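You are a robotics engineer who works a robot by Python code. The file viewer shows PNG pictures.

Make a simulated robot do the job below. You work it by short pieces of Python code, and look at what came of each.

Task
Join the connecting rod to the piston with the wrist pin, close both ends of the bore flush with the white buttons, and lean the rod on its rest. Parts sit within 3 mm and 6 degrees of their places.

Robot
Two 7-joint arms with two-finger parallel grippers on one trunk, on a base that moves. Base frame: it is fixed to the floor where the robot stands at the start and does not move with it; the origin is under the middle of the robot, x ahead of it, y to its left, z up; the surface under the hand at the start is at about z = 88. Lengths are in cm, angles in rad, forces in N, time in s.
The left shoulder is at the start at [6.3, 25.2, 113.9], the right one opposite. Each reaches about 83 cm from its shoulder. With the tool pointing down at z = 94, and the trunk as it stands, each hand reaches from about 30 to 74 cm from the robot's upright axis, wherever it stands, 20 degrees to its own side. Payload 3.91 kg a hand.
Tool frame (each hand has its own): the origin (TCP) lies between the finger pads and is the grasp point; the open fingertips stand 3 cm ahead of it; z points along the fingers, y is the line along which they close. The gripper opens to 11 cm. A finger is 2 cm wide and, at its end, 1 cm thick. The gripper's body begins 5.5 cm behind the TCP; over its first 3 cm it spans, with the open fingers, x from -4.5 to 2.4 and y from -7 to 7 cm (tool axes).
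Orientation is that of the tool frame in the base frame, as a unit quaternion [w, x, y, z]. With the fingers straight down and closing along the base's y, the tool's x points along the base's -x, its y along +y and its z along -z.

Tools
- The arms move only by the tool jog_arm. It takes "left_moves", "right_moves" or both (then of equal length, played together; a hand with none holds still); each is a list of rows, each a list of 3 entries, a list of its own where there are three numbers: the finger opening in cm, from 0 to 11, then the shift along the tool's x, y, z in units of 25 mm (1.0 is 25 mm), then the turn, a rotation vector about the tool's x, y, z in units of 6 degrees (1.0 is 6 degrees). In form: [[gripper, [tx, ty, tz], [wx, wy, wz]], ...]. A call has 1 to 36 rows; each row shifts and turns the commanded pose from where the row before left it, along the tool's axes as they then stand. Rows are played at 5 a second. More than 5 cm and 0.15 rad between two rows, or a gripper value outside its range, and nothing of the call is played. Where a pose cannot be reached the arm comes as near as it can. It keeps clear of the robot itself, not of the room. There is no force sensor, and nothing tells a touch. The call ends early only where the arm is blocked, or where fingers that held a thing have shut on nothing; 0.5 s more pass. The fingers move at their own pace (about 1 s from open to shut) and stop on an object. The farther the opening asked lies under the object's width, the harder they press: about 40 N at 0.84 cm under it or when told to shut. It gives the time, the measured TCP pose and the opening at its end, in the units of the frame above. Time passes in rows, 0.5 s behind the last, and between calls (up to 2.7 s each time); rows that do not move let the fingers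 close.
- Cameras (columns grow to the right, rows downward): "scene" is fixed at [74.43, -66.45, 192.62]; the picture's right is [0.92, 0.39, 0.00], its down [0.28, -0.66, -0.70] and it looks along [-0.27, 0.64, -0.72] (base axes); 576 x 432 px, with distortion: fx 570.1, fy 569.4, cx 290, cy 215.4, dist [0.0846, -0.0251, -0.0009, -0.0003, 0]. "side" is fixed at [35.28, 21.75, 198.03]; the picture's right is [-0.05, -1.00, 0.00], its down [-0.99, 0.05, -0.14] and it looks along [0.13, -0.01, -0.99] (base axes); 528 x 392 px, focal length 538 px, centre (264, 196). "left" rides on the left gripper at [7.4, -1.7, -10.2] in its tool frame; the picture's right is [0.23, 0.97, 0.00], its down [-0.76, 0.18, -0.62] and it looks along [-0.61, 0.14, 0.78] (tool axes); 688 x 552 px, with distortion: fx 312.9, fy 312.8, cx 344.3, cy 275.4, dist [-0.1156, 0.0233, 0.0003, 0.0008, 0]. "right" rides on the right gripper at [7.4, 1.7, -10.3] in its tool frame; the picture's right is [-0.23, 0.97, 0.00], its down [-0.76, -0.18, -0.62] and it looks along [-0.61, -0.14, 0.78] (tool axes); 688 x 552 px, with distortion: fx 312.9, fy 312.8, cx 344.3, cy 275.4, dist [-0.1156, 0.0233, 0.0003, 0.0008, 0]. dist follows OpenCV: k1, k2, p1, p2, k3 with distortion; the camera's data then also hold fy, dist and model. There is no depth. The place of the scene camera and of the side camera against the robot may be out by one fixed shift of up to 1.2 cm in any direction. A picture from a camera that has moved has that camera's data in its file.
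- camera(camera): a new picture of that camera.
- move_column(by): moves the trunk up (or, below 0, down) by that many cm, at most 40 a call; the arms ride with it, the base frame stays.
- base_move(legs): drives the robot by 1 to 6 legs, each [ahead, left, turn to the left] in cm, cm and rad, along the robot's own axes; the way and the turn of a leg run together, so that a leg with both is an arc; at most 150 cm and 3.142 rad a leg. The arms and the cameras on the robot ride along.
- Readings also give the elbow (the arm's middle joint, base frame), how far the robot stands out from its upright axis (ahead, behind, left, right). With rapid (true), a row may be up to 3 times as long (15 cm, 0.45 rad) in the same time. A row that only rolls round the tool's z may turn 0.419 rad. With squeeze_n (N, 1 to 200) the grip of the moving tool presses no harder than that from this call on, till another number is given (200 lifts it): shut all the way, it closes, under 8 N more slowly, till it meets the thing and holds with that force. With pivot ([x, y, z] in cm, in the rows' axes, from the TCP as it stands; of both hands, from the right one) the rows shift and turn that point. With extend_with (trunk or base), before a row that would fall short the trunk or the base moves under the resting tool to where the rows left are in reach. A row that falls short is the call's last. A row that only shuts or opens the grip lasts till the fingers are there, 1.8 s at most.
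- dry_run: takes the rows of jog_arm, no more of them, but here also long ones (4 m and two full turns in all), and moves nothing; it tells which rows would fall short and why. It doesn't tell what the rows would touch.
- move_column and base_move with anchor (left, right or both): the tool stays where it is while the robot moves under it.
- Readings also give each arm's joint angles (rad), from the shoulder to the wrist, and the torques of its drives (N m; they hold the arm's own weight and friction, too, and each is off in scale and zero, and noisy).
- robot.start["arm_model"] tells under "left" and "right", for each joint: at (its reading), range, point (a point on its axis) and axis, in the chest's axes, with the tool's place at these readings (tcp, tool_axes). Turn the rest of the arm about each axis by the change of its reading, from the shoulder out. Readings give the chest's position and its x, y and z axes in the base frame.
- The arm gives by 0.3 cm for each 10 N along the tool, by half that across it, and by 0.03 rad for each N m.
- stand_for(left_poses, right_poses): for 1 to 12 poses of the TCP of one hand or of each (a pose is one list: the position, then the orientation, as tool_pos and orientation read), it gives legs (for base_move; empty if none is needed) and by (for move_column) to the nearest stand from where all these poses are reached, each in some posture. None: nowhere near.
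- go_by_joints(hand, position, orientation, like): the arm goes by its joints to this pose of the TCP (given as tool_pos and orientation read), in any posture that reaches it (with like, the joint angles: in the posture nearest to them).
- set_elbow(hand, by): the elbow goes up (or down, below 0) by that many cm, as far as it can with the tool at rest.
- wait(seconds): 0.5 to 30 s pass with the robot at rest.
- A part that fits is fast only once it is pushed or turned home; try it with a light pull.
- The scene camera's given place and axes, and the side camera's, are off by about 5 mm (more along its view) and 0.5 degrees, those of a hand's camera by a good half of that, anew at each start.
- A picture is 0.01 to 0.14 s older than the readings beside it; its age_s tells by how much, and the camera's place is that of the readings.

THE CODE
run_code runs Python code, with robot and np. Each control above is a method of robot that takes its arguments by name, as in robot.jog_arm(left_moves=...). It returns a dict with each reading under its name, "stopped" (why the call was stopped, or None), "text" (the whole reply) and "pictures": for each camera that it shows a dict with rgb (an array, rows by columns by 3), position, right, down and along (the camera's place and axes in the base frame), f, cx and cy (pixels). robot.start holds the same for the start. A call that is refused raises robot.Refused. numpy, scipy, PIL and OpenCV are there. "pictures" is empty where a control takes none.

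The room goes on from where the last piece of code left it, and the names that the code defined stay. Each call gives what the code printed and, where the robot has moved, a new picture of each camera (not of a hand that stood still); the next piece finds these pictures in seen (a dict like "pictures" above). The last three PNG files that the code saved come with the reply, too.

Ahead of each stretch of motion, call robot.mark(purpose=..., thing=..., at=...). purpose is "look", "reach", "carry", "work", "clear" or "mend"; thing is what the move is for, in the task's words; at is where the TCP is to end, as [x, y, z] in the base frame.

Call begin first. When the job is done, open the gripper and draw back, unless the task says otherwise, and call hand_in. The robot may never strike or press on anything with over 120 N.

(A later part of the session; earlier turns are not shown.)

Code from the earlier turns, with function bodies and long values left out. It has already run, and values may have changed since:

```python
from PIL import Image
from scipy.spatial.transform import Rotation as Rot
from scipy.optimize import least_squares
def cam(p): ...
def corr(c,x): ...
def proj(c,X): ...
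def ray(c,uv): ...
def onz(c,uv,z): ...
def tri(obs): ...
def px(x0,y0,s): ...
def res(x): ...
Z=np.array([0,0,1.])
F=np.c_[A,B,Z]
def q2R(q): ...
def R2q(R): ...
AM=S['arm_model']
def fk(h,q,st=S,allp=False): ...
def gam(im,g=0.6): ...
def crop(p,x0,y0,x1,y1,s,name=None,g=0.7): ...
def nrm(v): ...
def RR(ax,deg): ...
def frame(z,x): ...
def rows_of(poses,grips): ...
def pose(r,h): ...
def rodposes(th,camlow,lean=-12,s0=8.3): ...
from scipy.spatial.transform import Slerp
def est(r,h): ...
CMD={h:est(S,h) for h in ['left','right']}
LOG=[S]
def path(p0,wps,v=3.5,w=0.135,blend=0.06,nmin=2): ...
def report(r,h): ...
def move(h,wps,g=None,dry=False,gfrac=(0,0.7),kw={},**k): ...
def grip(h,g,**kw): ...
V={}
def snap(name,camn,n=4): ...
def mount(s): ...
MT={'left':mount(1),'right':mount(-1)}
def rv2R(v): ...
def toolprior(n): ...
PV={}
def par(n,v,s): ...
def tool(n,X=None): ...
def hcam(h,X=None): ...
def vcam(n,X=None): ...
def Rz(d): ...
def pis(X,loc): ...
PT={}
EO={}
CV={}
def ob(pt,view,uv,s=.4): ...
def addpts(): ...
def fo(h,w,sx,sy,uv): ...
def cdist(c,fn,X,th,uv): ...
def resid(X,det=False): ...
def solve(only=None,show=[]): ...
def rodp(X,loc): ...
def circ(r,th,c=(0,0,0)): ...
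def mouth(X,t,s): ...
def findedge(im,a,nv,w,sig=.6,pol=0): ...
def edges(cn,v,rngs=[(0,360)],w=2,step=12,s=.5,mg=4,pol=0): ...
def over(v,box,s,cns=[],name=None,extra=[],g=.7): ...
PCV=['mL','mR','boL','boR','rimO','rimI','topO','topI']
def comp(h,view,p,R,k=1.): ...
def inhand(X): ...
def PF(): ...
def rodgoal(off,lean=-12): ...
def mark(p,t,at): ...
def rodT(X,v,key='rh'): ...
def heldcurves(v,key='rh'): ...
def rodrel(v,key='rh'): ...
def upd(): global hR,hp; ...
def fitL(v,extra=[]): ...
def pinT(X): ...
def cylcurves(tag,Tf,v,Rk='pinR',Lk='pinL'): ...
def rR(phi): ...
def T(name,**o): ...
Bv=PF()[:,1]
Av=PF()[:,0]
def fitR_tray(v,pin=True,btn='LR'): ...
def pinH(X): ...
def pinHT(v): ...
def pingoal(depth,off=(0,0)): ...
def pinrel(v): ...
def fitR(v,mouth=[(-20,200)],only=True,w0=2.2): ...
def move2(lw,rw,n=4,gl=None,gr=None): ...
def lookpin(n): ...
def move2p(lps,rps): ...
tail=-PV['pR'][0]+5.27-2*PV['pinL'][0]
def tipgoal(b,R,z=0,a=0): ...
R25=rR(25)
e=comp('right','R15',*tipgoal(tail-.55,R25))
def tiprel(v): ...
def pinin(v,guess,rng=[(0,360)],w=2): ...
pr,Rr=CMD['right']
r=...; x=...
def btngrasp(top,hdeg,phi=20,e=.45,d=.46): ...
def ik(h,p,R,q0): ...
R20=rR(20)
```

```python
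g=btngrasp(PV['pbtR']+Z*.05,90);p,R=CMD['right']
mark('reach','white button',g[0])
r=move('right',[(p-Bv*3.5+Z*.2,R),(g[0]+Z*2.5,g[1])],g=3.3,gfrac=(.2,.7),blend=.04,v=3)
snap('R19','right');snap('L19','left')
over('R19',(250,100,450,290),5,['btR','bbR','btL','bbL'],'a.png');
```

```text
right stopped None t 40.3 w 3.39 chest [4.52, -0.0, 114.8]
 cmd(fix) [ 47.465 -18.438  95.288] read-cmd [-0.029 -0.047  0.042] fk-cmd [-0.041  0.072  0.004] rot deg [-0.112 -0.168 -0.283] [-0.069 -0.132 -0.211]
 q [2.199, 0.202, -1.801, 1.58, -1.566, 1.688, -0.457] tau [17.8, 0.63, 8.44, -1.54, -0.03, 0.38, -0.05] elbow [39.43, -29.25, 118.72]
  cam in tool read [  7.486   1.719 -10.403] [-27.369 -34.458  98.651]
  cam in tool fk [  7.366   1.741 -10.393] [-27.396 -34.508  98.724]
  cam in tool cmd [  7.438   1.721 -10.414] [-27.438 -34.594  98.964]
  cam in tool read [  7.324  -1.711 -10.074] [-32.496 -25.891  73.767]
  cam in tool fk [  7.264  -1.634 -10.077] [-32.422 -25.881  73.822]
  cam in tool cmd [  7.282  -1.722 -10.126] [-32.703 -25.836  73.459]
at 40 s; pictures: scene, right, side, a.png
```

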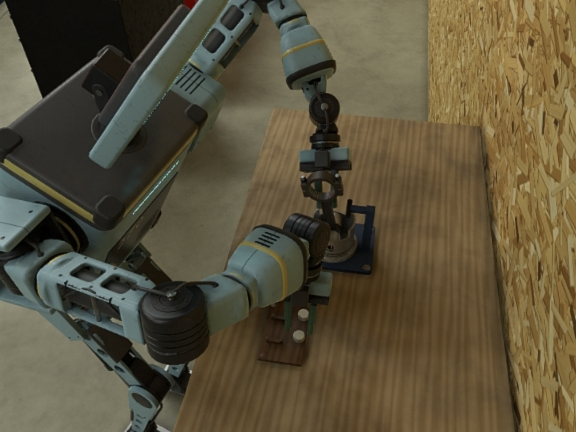

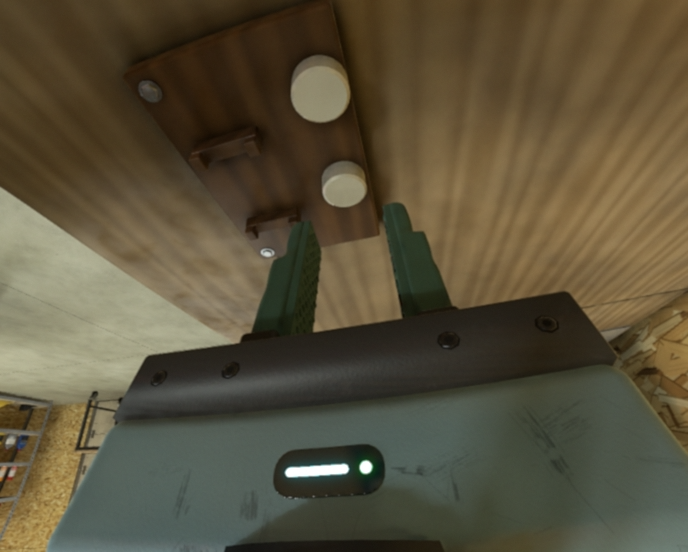

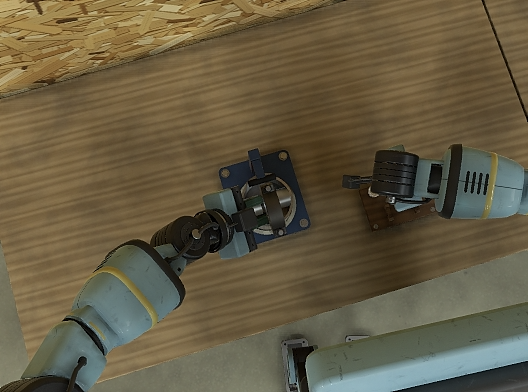

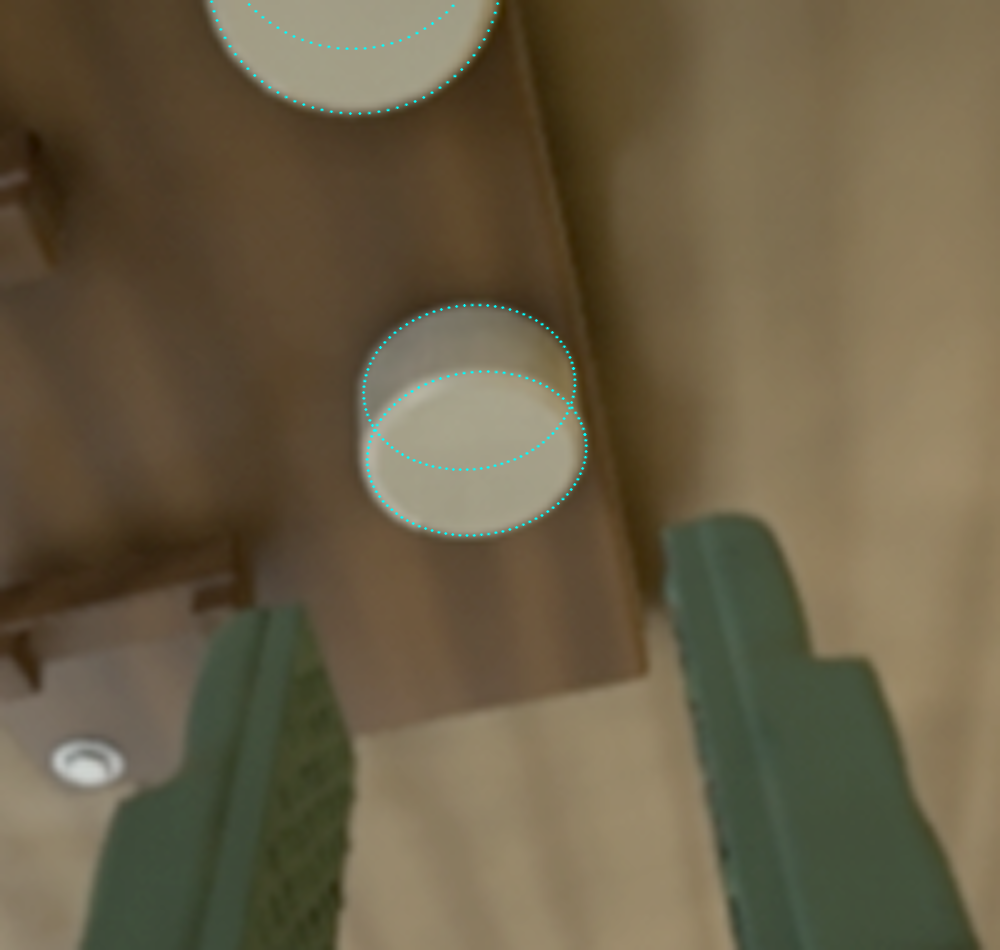

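```python
ob('sR','R19',px(250,100,5)(87,763),.4);ob('sL','R19',(150,91.5),.8)
def btedges(v,n,w,c0):
    edges('bt'+n,v,[(c0-85,c0+86)],w=w,step=12);edges('bb'+n,v,[(c0+180-60,c0+180+61)],w=w,step=12)
par('vR19',np.zeros(6),np.r_[[.06]*3,[.0012]*3])
for n in 'LR': btedges('R19',n,2,262)
solve(show=['btn','pbtL','pbtR','vR19','right','pis'])
def btop(n): return PV['pbt'+n]+Z*(-PV['btn'][1]+.07)
print('top',btop('R'),'thick',PV['btn'][2]-PV['btn'][1]+.14)
g=btngrasp(btop('R'),90)
r=move('right',[comp('right','R19',*g)],v=1)
snap('R20','right');par('vR20',np.zeros(6),np.r_[[.06]*3,[.0012]*3])
for w in [3,1.3]:
    edges('btL','R20',[(180,345)],w=w,step=12);edges('bbR','R20',[(30,140)],w=w,step=12);edges('btR','R20',[(225,300)],w=w,step=12)
    solve(only=['vR20'],show=['vR20'])
tt,Rt=tool('R20');print('corner rel top',(tt+Rt@[1,0,3]-btop('R'))@PF(),Rt.T@Z)
over('R20',(250,100,450,290),5,['btR','bbR','btL','bbL'],'a.png');
```

```text
cost 225.5 1675 bad {}
  btn [ 1.175 -0.035  1.01 ] +- [0.006 0.04  0.041] fix [ 1.133 -0.313  1.01 ]
  pbtL [49.518 -1.928 90.185] +- [0.023 0.027 0.047] fix [ 47.641 -13.642  90.185]
  pbtR [50.604 -7.14  90.2  ] +- [0.024 0.028 0.048] fix [ 47.457 -18.963  90.2  ]
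  vR19 [ 0.023 -0.009 -0.03  -0.    -0.     0.   ] +- [0.025 0.038 0.035 0.001 0.001 0.001] fix [ 0.02  -0.015 -0.03 ]
  right [-0.265 -0.091 -0.616 -0.002 -0.002 -0.003] +- [0.022 0.03  0.041 0.001 0.001 0.001] fix [-0.279 -0.026 -0.616]
  pis [47.915 20.057 93.024 13.74 ] +- [0.02  0.023 0.025 0.099] fix [51.309  8.094 93.024]
top [50.604 -7.14  90.305] thick 1.1850432874017898
right stopped None t 41.6 w 3.39 chest [4.53, -0.01, 114.78]
 cmd(fix) [ 47.466 -18.448  92.802] read-cmd [0.006 0.027 0.008] fk-cmd [ 0.079 -0.048 -0.006] rot deg [-0.065 -0.177 -0.014] [-0.1   -0.112 -0.013]
 q [2.173, 0.194, -1.843, 1.571, -1.588, 1.641, -0.459] tau [18.08, 0.3, 8.36, -1.06, -0.18, 0.25, -0.04] elbow [39.18, -28.67, 117.52]
  cam in tool read [  7.474   1.827 -10.31 ] [-27.354 -34.667  98.674]
  cam in tool fk [  7.533   1.746 -10.356] [-27.361 -34.599  98.724]
  cam in tool cmd [  7.506   1.813 -10.323] [-27.509 -34.603  98.795]
cost 230.7 1712 bad {}
  vR20 [ 0.04  -0.102 -0.027  0.001  0.     0.   ] +- [0.009 0.028 0.03  0.001 0.001 0.001] fix [ 0.015 -0.109 -0.027]
cost 231.2 1712 bad {}
  vR20 [ 0.04  -0.1   -0.026  0.001  0.     0.   ] +- [0.009 0.028 0.03  0.001 0.001 0.001] fix [ 0.015 -0.107 -0.026]
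corner rel top [ 0.084  0.364 -0.674] [-0.342 -0.001 -0.94 ]
at 42 s; pictures: scene, right, side, a.png
```

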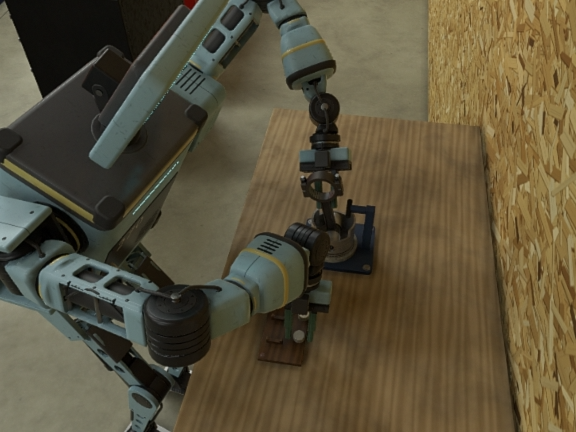

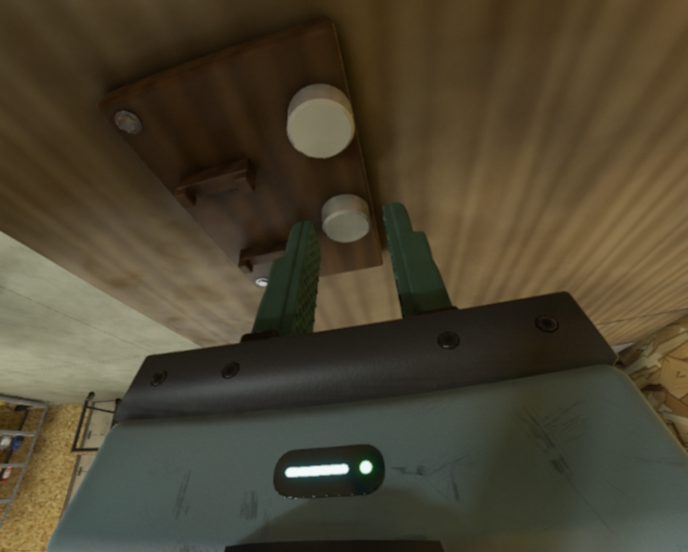

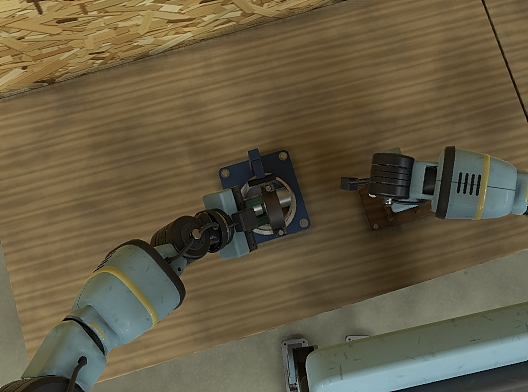

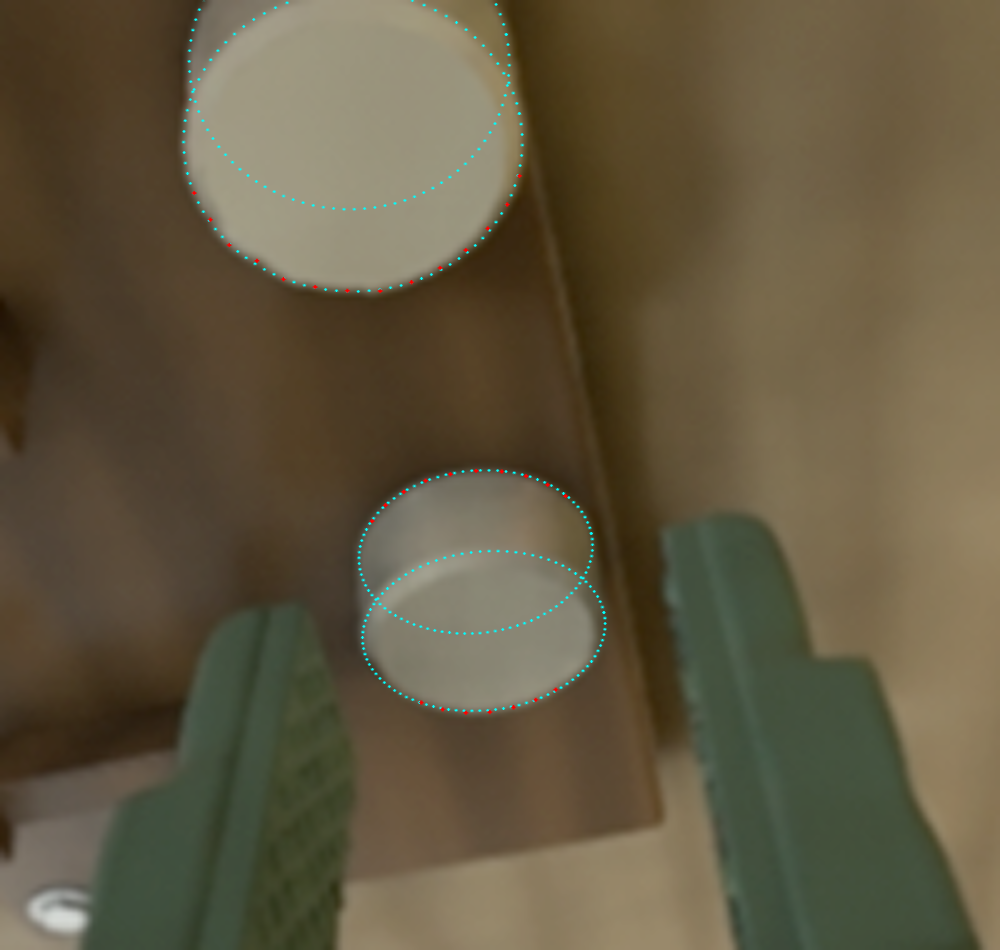

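```python
r=grip('right',0,squeeze_n=28)
snap('R21','right')
def setbtn(key,v,n):
    tt,Rt=tool(v);c=PV['pbt'+n]-Z*(PV['btn'][1]+PV['btn'][2])/2
    p=Rt.T@(c-tt);p[1]=0;a=Rt.T@(-Z);a[1]=0;a=nrm(a);y=np.array([0,1.,0]);BH[key]=(p,np.c_[y,a,np.cross(y,a)])
    par(key,np.zeros(6),np.r_[.03,.03,.03,.008,.02,.008])
BH={};setbtn('bhR','R20','R')
par('bnR',[PV['btn'][0],1.07],.001);par('bnL',(PV['btn'][2]-PV['btn'][1])/2,.001)
def btnH(X,key):
    d=X[key];p,R=BH[key];return p+d[:3],rv2R(d[3:])@R
def btnHT(v,key):
    def f(X):
        p,R=btnH(X,key);t,Rt=tool(v,X);return t+Rt@p,Rt@R
    return f
cs=cylcurves('b',btnHT('R21','bhR'),'R21','bnR','bnL')
over('R21',(290,160,410,270),8,['bO+R21','bO-R21'],'a.png');
```

```text
right stopped None t 42.6 w 2.2 chest [4.53, -0.01, 114.78]
 cmd(fix) [ 47.466 -18.448  92.802] read-cmd [-0.019  0.012  0.008] fk-cmd [ 0.029 -0.018 -0.016] rot deg [-0.046 -0.018 -0.042] [-0.101 -0.081  0.098]
 q [2.173, 0.194, -1.843, 1.573, -1.588, 1.641, -0.459] tau [17.57, -0.22, 8.34, -1.47, -0.14, 0.35, -0.01] elbow [39.18, -28.67, 117.52]
  cam in tool read [  7.482   1.804 -10.325] [-27.475 -34.576  98.721]
  cam in tool fk [  7.489   1.79  -10.362] [-27.325 -34.662  98.793]
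  cam in tool cmd [  7.498   1.791 -10.331] [-27.507 -34.622  98.758]
at 43 s; pictures: scene, right, side, a.png
```

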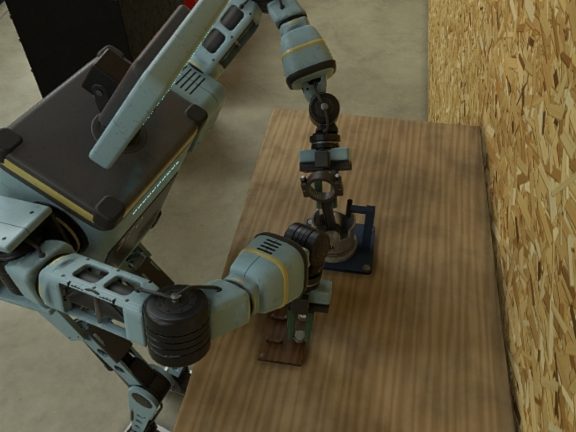

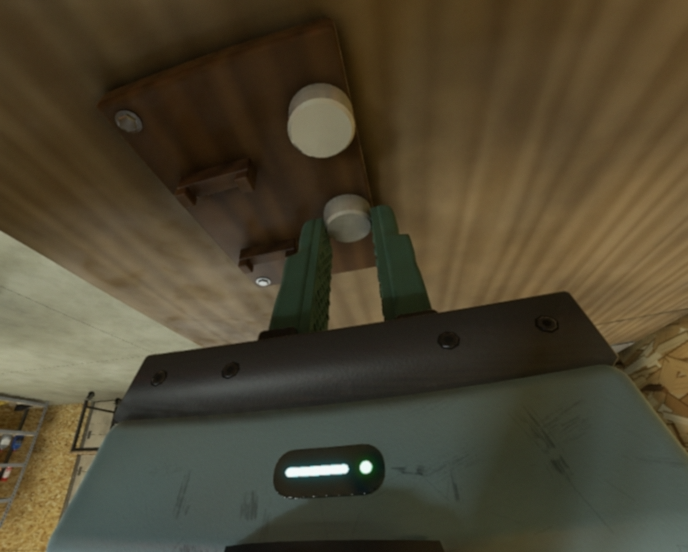

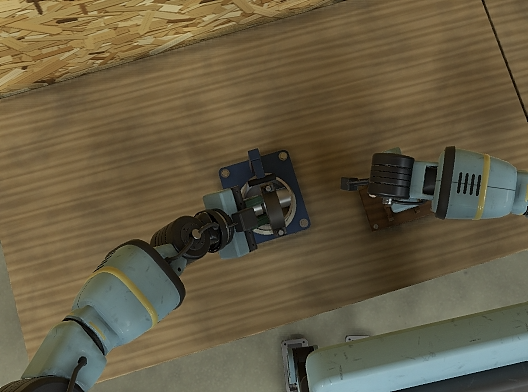

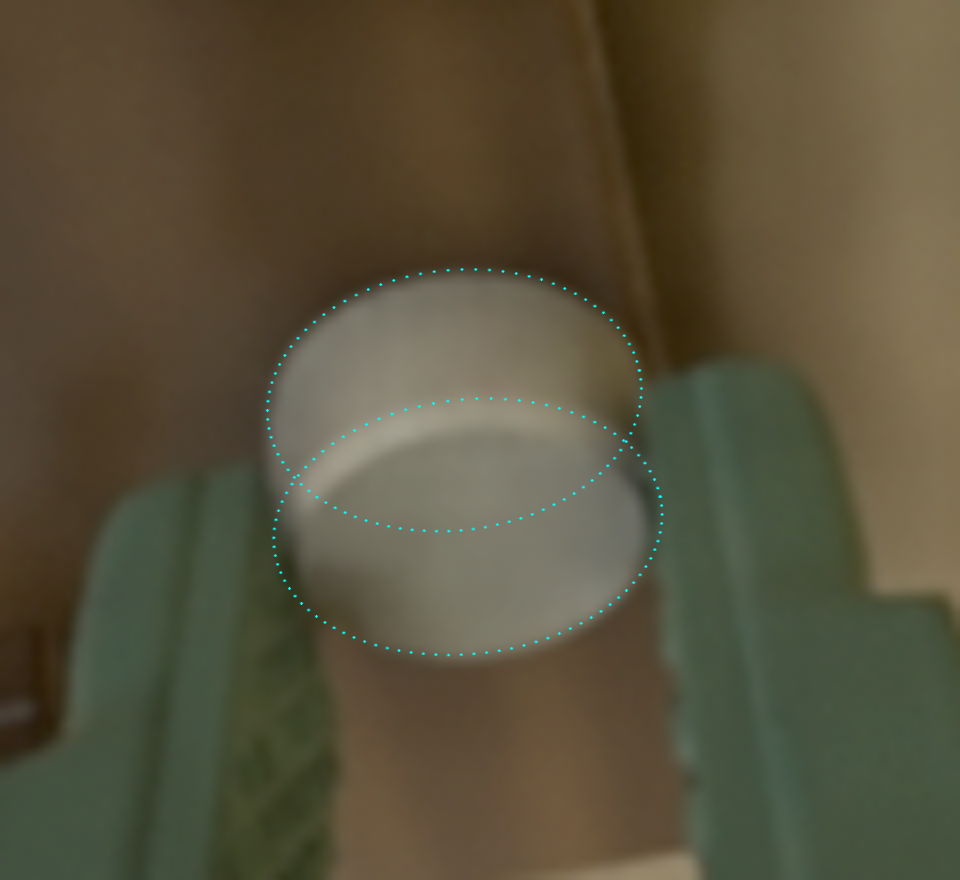

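```python
HT=0.6
def btngoal(key,s,depth,off=(0,0)):
    # s=+1: pushed along +B from the right; s=-1: along -B from the left
    p,R=btnH(PV,key);Fm=PF();Rt=(Fm@np.diag([s,s,1.]))@R.T
    c=PV['pis'][:3]+Fm@[off[0],s*(-PV['pR'][0]+depth-HT),off[1]]
    return c-Rt@p,Rt
def btnrel(v,key,s):
    c,R=btnHT(v,key)(PV);Fm=PF();tip=(c+R[:,1]*HT-PV['pis'][:3])@Fm
    print('button nose',tip,'depth',round(s*tip[1]+PV['pR'][0],2),'axis',R[:,1]@Fm);return tip
e=comp('right','R17',*btngoal('bhR',1,-1.0));p,R=CMD['right']
sl=Slerp([0,1],Rot.from_matrix([R,e[1]]))
wps=[(p+Z*2.5,R),(e[0]-Bv*2.5+Z*.3,sl(.95).as_matrix()),e]
for q,Rq in path(CMD['right'],wps,v=2.5,blend=.04):
    print((q+Rq@[0,0,3.5])@F,(q+Rq@[-4.5,0,-5.5])@F,(q+Rq@MT['right'][0])@F)
mark('carry','white button',btngoal('bhR',1,0.5)[0])
r=move('right',wps,v=2.5,blend=.04)
snap('R22','right');fitR('R22',mouth=[(-10,190)])
cs=cylcurves('b',btnHT('R22','bhR'),'R22','bnR','bnL')
btnrel('R22','bhR',1)
over('R22',(280,130,420,270),7,['bO+R22','bO-R22','mR'],'a.png');
```

```text
[ 47.461 -19.642  89.512] [ 47.493 -20.802  99.507] [49.17  -7.989 99.908]
[ 47.469 -19.604  90.227] [ 47.501 -20.793 100.219] [ 49.178  -7.982 100.657]
[ 47.523 -19.334  91.35 ] [ 47.555 -20.732 101.314] [ 49.232  -7.932 102.02 ]
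[ 47.766 -18.111  91.752] [ 47.8   -20.44  101.541] [ 49.475  -7.764 103.448]
[ 48.087 -16.487  91.585] [ 48.123 -20.013 101.009] [ 49.798  -7.671 104.473]
[ 48.411 -14.839  91.443] [ 48.45  -19.519 100.35 ] [ 50.124  -7.709 105.336]
[ 48.736 -13.191  91.356] [ 48.777 -18.952  99.606] [ 50.45   -7.861 106.034]
[ 49.06  -11.551  91.325] [ 49.104 -18.302  98.786] [ 50.777  -8.105 106.555]
[49.384 -9.927 91.346] [ 49.43  -17.56   97.902] [ 51.104  -8.418 106.888]
[49.709 -8.323 91.419] [ 49.757 -16.719  96.965] [ 51.432  -8.777 107.027]
[50.033 -6.748 91.54 ] [ 50.083 -15.773  95.988] [ 51.759  -9.156 106.967]
[50.357 -5.206 91.704] [ 50.409 -14.718  94.985] [ 52.087  -9.531 106.707]
[50.682 -3.702 91.909] [ 50.735 -13.551  93.969] [ 52.415  -9.876 106.25 ]
[51.002 -2.23  92.143] [ 51.057 -12.259  92.958] [ 52.739 -10.146 105.601]
[51.244 -0.555 92.328] [ 51.3   -10.613  92.014] [ 52.984  -9.929 104.814]
[51.297  0.885 92.352] [51.354 -9.138 91.465] [ 53.039  -9.185 104.282]
[51.305  1.663 92.346] [51.362 -8.334 91.205] [ 53.047  -8.707 104.017]
right stopped None t 46.2 w 2.2 chest [4.56, 0.08, 114.62]
 cmd(fix) [51.319 -1.625 93.546] read-cmd [ 0.182  0.008 -0.016] fk-cmd [ 0.176  0.066 -0.127] rot deg [ 0.168 -0.08  -0.125] [ 0.144 -0.014 -0.13 ]
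 q [1.529, 0.257, -1.211, 1.36, -1.047, 0.92, -1.168] tau [18.03, -1.91, 8.07, 4.23, 0.64, -0.35, 0.03] elbow [35.69, -30.94, 98.85]
  cam in tool read [  7.304   1.684 -10.185] [-27.471 -34.545  98.72 ]
  cam in tool fk [  7.386   1.68  -10.281] [-27.477 -34.493  98.669]
  cam in tool cmd [  7.262   1.837 -10.199] [-27.433 -34.293  98.767]
cost 243.5 1788 bad {}
cost 247.2 1797 bad {}
  vR22 [ 0.015 -0.022 -0.005  0.     0.001 -0.   ] +- [0.012 0.02  0.018 0.001 0.001 0.001] fix [ 0.009 -0.025 -0.005]
button nose [ 0.18  -6.03  -0.012] depth -0.99 axis [-0.003  1.     0.002]
at 46 s; pictures: scene, right, side, a.png
```

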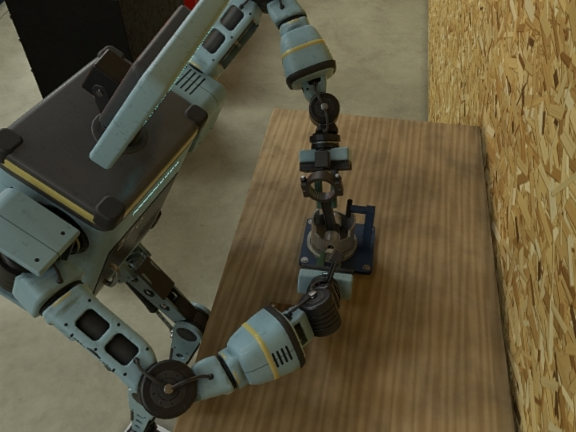

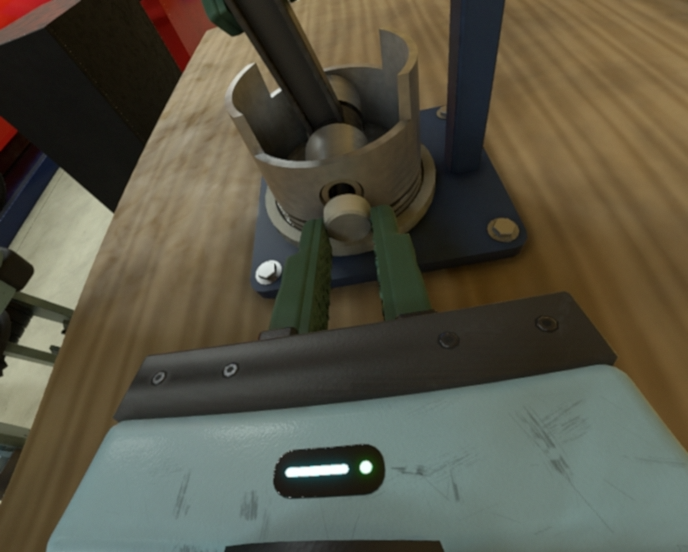

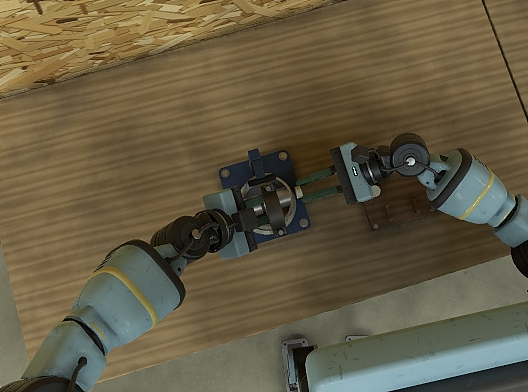

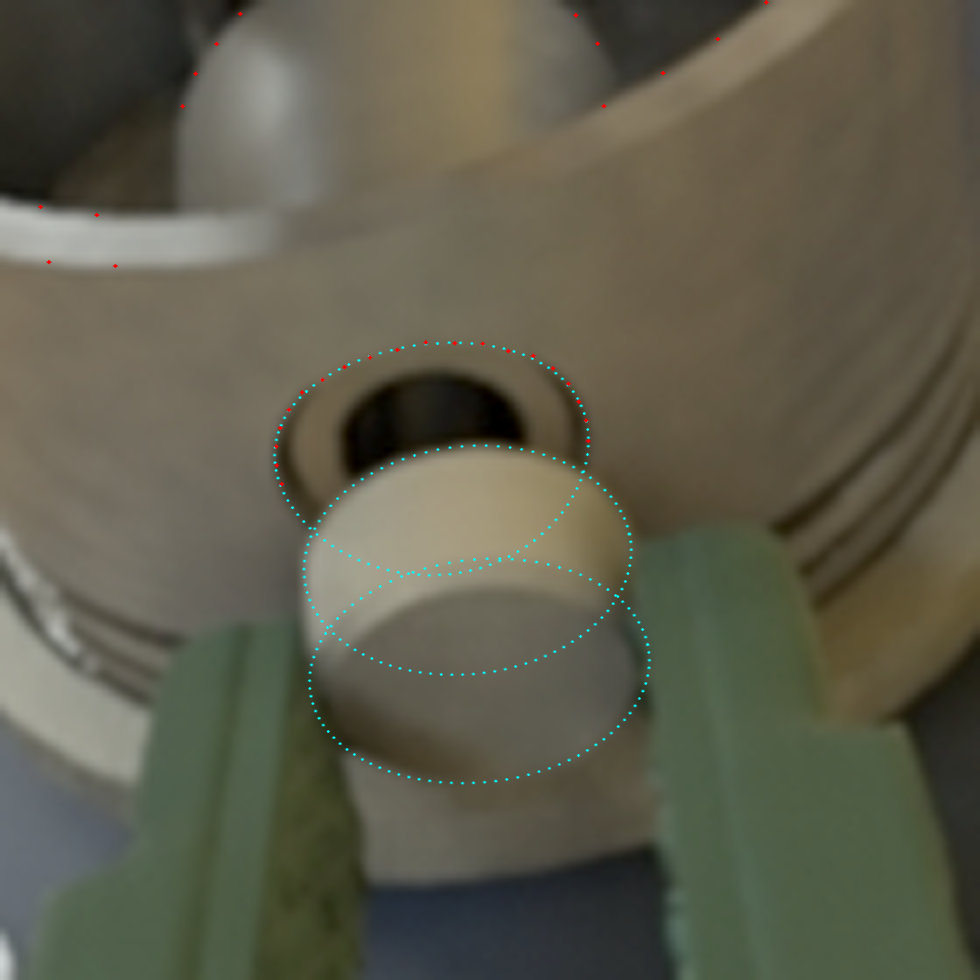

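```python
edges('bO+R22','R22',[(25,160)],w=1.3,step=10);edges('bO+R21','R21',[(25,160)],w=1.3,step=10);edges('bO-R21','R21',[(240,310)],w=1.3,step=10,mg=2)
solve(only=['bhR'],show=['bhR']);t=btnrel('R22','bhR',1)
p,R=CMD['right']
r=move('right',[(p+Bv*.82-Av*t[0]*.7-Z*t[2]*.7,R)],v=.5)
def lookbtnR(n,mouth=[(30,150)]):
    v='R%d'%n;snap(v,'right');fitR(v,mouth=mouth);cylcurves('b',btnHT(v,'bhR'),v,'bnR','bnL')
    t=btnrel(v,'bhR',1);tiprel(v);over(v,(280,140,420,270),7,['bO+'+v,'bO-'+v,'mR'],'a.png');return t
t=lookbtnR(23,None)
```

```text
cost 251.5 1838 bad {}
  bhR [-0.019  0.003 -0.005 -0.001 -0.011  0.   ] +- [0.013 0.009 0.026 0.008 0.012 0.008] fix [-0.018  0.007 -0.005]
button nose [ 0.184 -6.041 -0.035] depth -1.0 axis [-0.002  1.    -0.009]
right stopped None t 47.2 w 2.2 chest [4.56, 0.09, 114.62]
 cmd(fix) [51.19  -0.805 93.57 ] read-cmd [ 0.271 -0.01  -0.1  ] fk-cmd [ 0.192  0.06  -0.063] rot deg [ 0.076 -0.069 -0.141] [ 0.057 -0.088 -0.162]
 q [1.532, 0.244, -1.218, 1.363, -1.058, 0.906, -1.154] tau [18.09, -2.34, 8.05, 4.32, 0.65, -0.37, 0.03] elbow [35.71, -30.51, 98.83]
  cam in tool read [  7.418   1.556 -10.309] [-27.45  -34.545  98.731]
  cam in tool fk [  7.356   1.641 -10.363] [-27.413 -34.557  98.733]
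  cam in tool cmd [  7.306   1.796 -10.299] [-27.498 -34.355  98.784]
cost 257.8 1889 bad {}
cost 260.0 1894 bad {}
  vR23 [-0.008 -0.041  0.013  0.     0.001  0.   ] +- [0.017 0.021 0.019 0.001 0.001 0.001] fix [-0.017 -0.038  0.013]
button nose [ 0.05  -5.277  0.012] depth -0.23 axis [-0.002  1.    -0.01 ]
finger edge [ 0.047 -5.785  0.399]
at 47 s; pictures: scene, right, side, a.png
```

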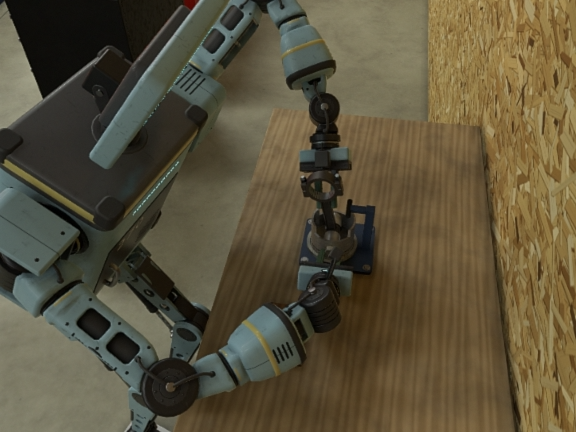

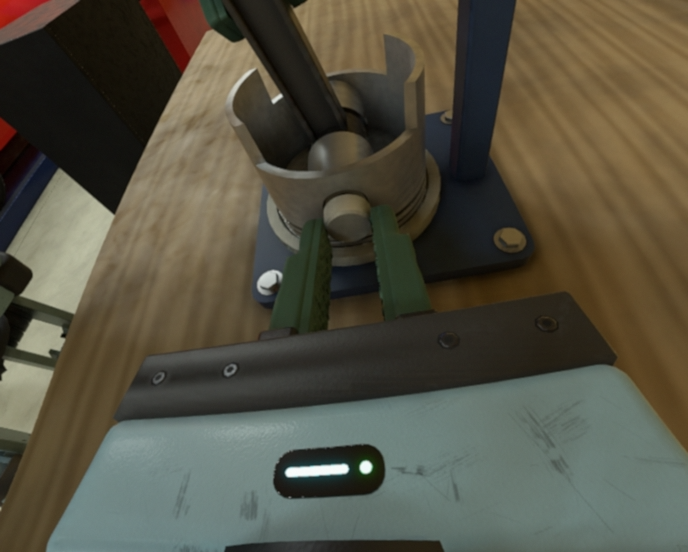

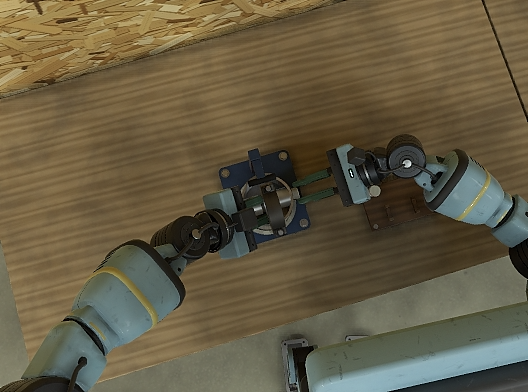

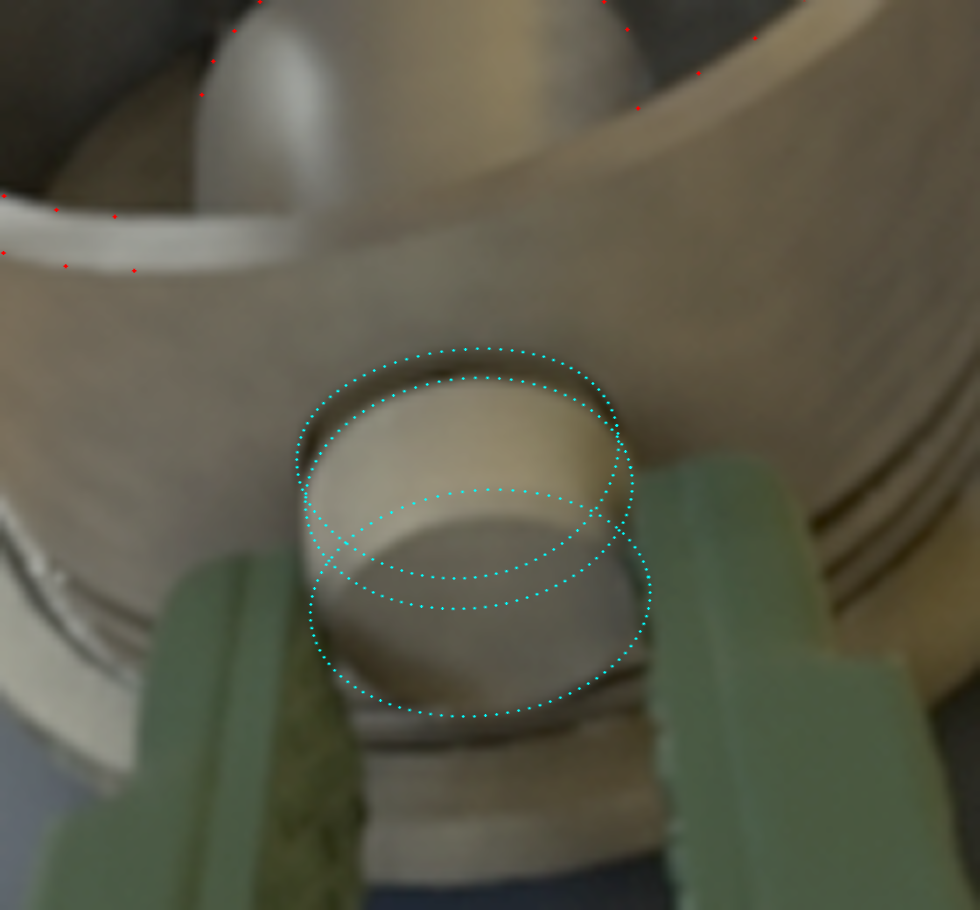

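```python
p,R=CMD['right']
mark('work','white button',p+Bv*.88)
r=move('right',[(p+Bv*.15-Av*.04,R),(p+Bv*.88-Av*.04,R)],v=.3,blend=0)
t=lookbtnR(24,None)
```

```text
right stopped None t 48.5 w 2.2 chest [4.56, 0.06, 114.62]
 cmd(fix) [51.151  0.075 93.57 ] read-cmd [ 0.112 -0.1    0.1  ] fk-cmd [ 0.158 -0.085 -0.066] rot deg [ 0.116 -0.121 -0.067] [ 0.034 -0.128 -0.181]
 q [1.534, 0.23, -1.225, 1.361, -1.066, 0.894, -1.145] tau [17.29, -4.07, 8.09, 4.02, 0.77, -0.32, -0.05] elbow [36.02, -29.96, 98.7]
  cam in tool read [  7.303   1.692 -10.166] [-27.572 -34.603  98.857]
  cam in tool fk [  7.44    1.663 -10.245] [-27.429 -34.624  98.797]
  cam in tool cmd [  7.344   1.774 -10.312] [-27.564 -34.402  98.827]
cost 267.9 1943 bad {}
cost 268.6 1950 bad {}
  vR24 [ 0.048 -0.051 -0.042  0.     0.    -0.   ] +- [0.016 0.02  0.018 0.001 0.001 0.001] fix [ 0.034 -0.061 -0.042]
button nose [-0.013 -4.493  0.043] depth 0.55 axis [-0.002  1.    -0.011]
finger edge [-0.017 -5.     0.43 ]
at 49 s; pictures: scene, right, side, a.png
```

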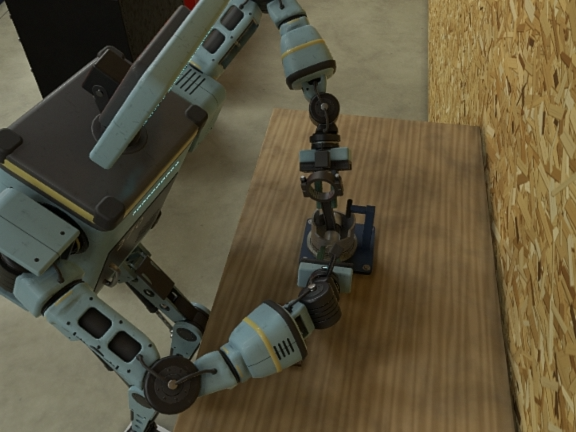

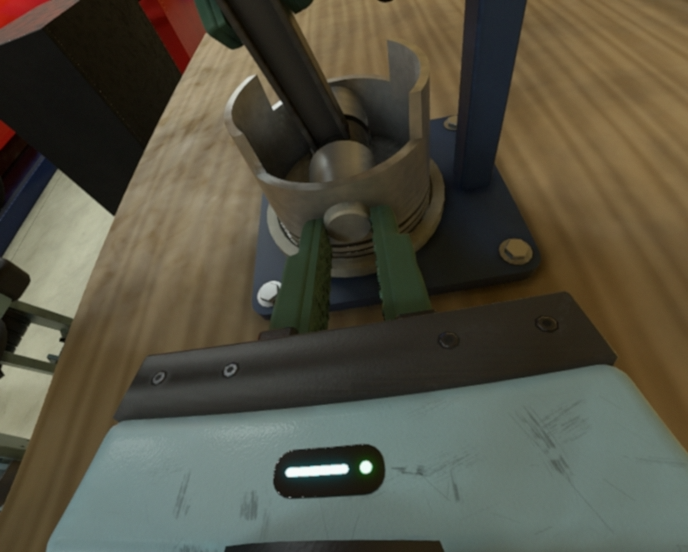

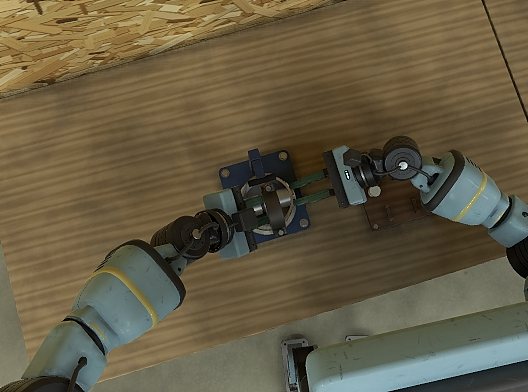

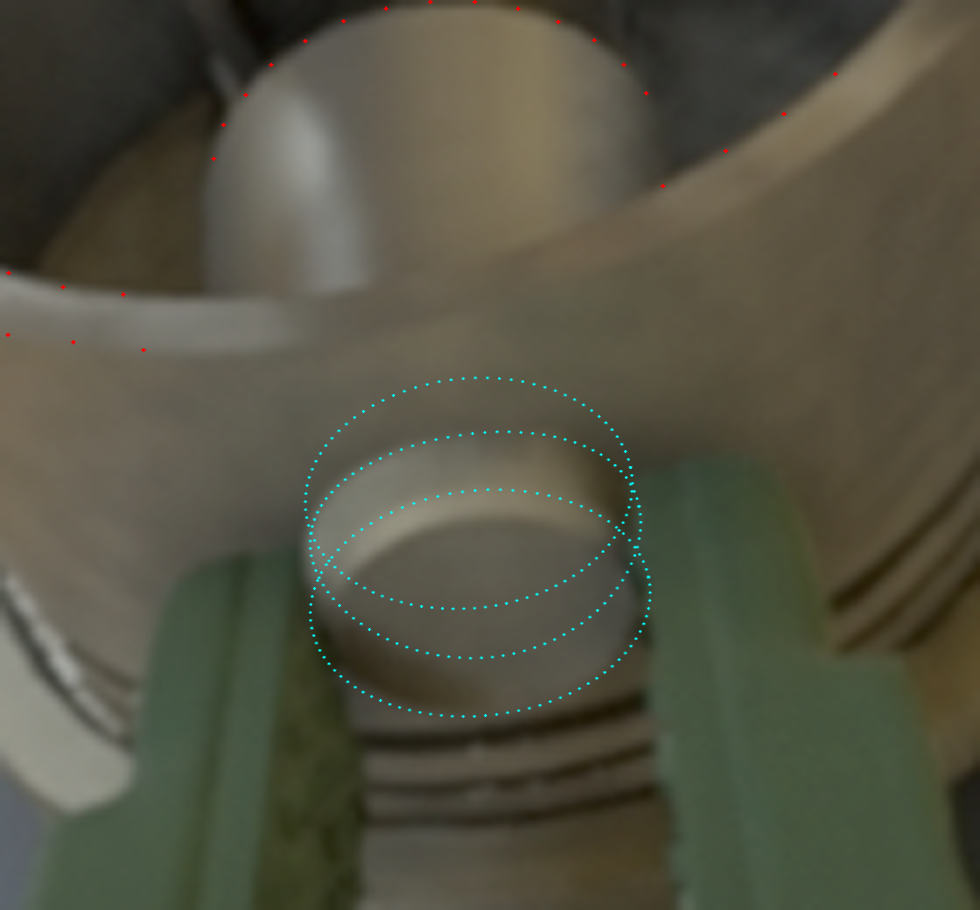

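```python
p,R=CMD['right']
r=move('right',[(p+Bv*.16-Z*.02,R)])
r=grip('right',2.9)
p,R=CMD['right']
mark('reach','white button',p-Bv*1.15-Z*.38)
r=move('right',[(p-Bv*1.15-Z*.38,R)],v=1)
snap('R25','right');fitR('R25',mouth=None);tiprel('R25')
def btnin(v,s,guess,rng,w=2):
    # s=-1 right mouth, +1 left mouth ; parameter: b of the outer face
    par('bf'+v,guess,1)
    CV['bF'+v]=lambda X,t:pis(X,np.c_[1.07*np.cos(t),0*t+X['bf'+v][0],1.07*np.sin(t)])
    CV['bE'+v]=lambda X,t:pis(X,np.c_[1.175*np.cos(t),0*t+X['bf'+v][0]-s*.075,1.175*np.sin(t)])
    edges('bF'+v,v,rng,w=w,step=10,mg=2);solve(only=['bf'+v],show=['bf'+v]);return ['bF'+v,'bE'+v]
cs=btnin('R25',-1,-5.6,[(40,150)])
over('R25',(280,140,420,270),7,cs+['mR'],'a.png');
```

```text
right stopped None t 49.3 w 2.2 chest [4.57, 0.06, 114.62]
 cmd(fix) [51.151  0.235 93.55 ] read-cmd [-0.036 -0.111  0.01 ] fk-cmd [ 0.049 -0.089 -0.097] rot deg [ 0.123 -0.068 -0.423] [ 0.086 -0.009 -0.328]
 q [1.532, 0.23, -1.227, 1.367, -1.07, 0.887, -1.138] tau [16.87, -5.31, 7.25, 5.32, 0.87, -0.15, 0.01] elbow [35.74, -30.2, 98.64]
right stopped None t 49.8 w 2.87 chest [4.56, 0.05, 114.62]
 cmd(fix) [51.151  0.235 93.55 ] read-cmd [ 0.037 -0.232  0.11 ] fk-cmd [-0.014 -0.099 -0.114] rot deg [ 0.076 -0.069 -0.141] [ 0.017 -0.069 -0.14 ]
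 q [1.532, 0.23, -1.227, 1.367, -1.07, 0.89, -1.14] tau [17.2, -4.71, 7.69, 4.44, 0.73, -0.48, 0.01] elbow [35.75, -30.21, 98.77]
right stopped None t 51.1 w 2.87 chest [4.57, 0.1, 114.62]
 cmd(fix) [51.15  -0.915 93.17 ] read-cmd [ 0.078 -0.008  0.09 ] fk-cmd [ 0.066  0.002 -0.127] rot deg [ 0.076 -0.069 -0.141] [ 0.035 -0.034 -0.231]
 q [1.522, 0.25, -1.218, 1.368, -1.061, 0.904, -1.159] tau [17.89, -2.2, 8.33, 3.74, 0.7, -0.22, -0.07] elbow [35.19, -30.66, 98.48]
  cam in tool read [  7.325   1.611 -10.037] [-27.473 -34.478  98.797]
  cam in tool fk [  7.521   1.629 -10.125] [-27.4   -34.489  98.715]
  cam in tool cmd [  7.394   1.66  -10.09 ] [-27.52  -34.288  98.851]
cost 274.3 1983 bad {}
cost 283.9 2006 bad {}
  vR25 [-0.088 -0.133 -0.033  0.     0.002  0.   ] +- [0.018 0.023 0.019 0.001 0.001 0.001] fix [-0.117 -0.108 -0.033]
finger edge [-0.244 -5.895  0.012]
cost 289.8 2014 bad {}
  bfR25 [-5.607] +- [0.015]
at 51 s; pictures: scene, right, side, a.png
```

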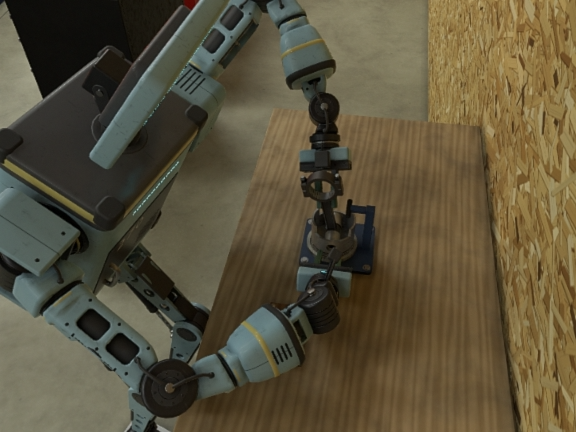

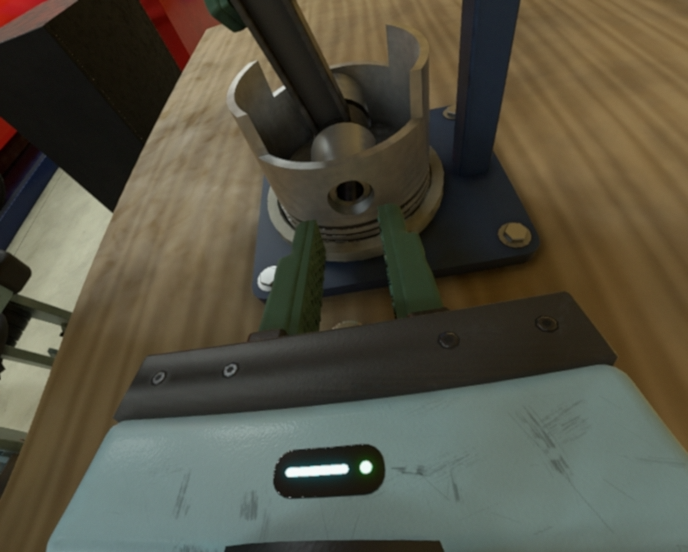

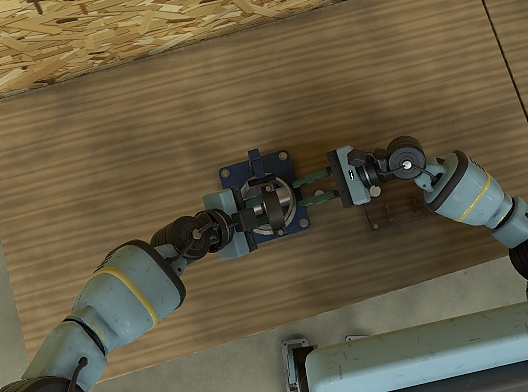

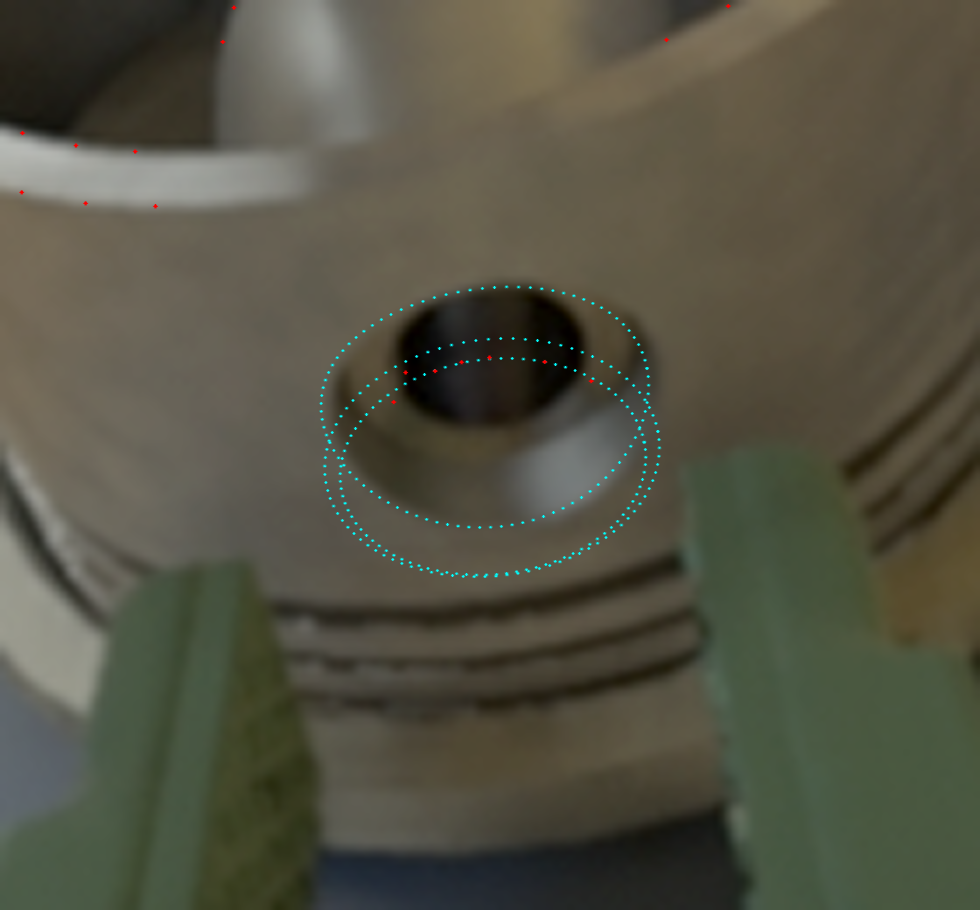

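```python
EO.pop(('bFR25','R25'))
snap('S25','side');snap('C25','scene');snap('L25','left')
fitR('R25',mouth=[(0,360)]);tiprel('R25')
pinin('R25',-4.4,[(0,360)])
fitL('L25',[(42,70)]);rodrel('L25');heldcurves('L25')
over('R25',(220,20,545,345),3,PCV+['nest','pI-R25'],'a.png',extra=[np.array([PT[n](PV) for n in ['bNR','bFR','bFL']])]);
Image.fromarray(np.vstack([np.hstack([over('S25',(250,150,350,230),7,['rimO','boR']),over('C25',(280,215,380,295),7,['mR','rimO'])]),np.hstack([over('L25',(260,0,485,200),3,PCV)[:,:675],crop(V['L19'],260,0,502,200,3)[:,:725]])])).save('b.png')
```

```text
cam in tool read [  7.548  -1.711 -10.114] [-32.437 -25.819  73.762]
  cam in tool fk [  7.322  -1.769 -10.088] [-32.541 -25.803  73.757]
  cam in tool cmd [  7.447  -1.809 -10.172] [-32.67  -25.51   73.559]
cost 313.2 2041 bad {}
cost 307.8 2039 bad {}
  vR25 [-0.181 -0.099 -0.067 -0.001  0.004 -0.005] +- [0.013 0.02  0.018 0.001 0.002 0.002] fix [-0.2   -0.053 -0.067]
finger edge [-0.311 -5.84  -0.023]
cost 315.7 2076 bad {}
  pbR25 [-4.467] +- [0.008] 
cost 327.6 2119 bad {}
cost 331.9 2140 bad {}
  vL25 [-0.015 -0.058  0.068 -0.     0.    -0.001] +- [0.009 0.015 0.013 0.001 0.001 0.001] fix [-0.028 -0.052  0.068]
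eye rel bore [-0.012 -0.012  0.004] axis [-0.  1.  0.] len [ 0.207  0.    -0.978]
at 51 s; pictures: a.png, b.png
```

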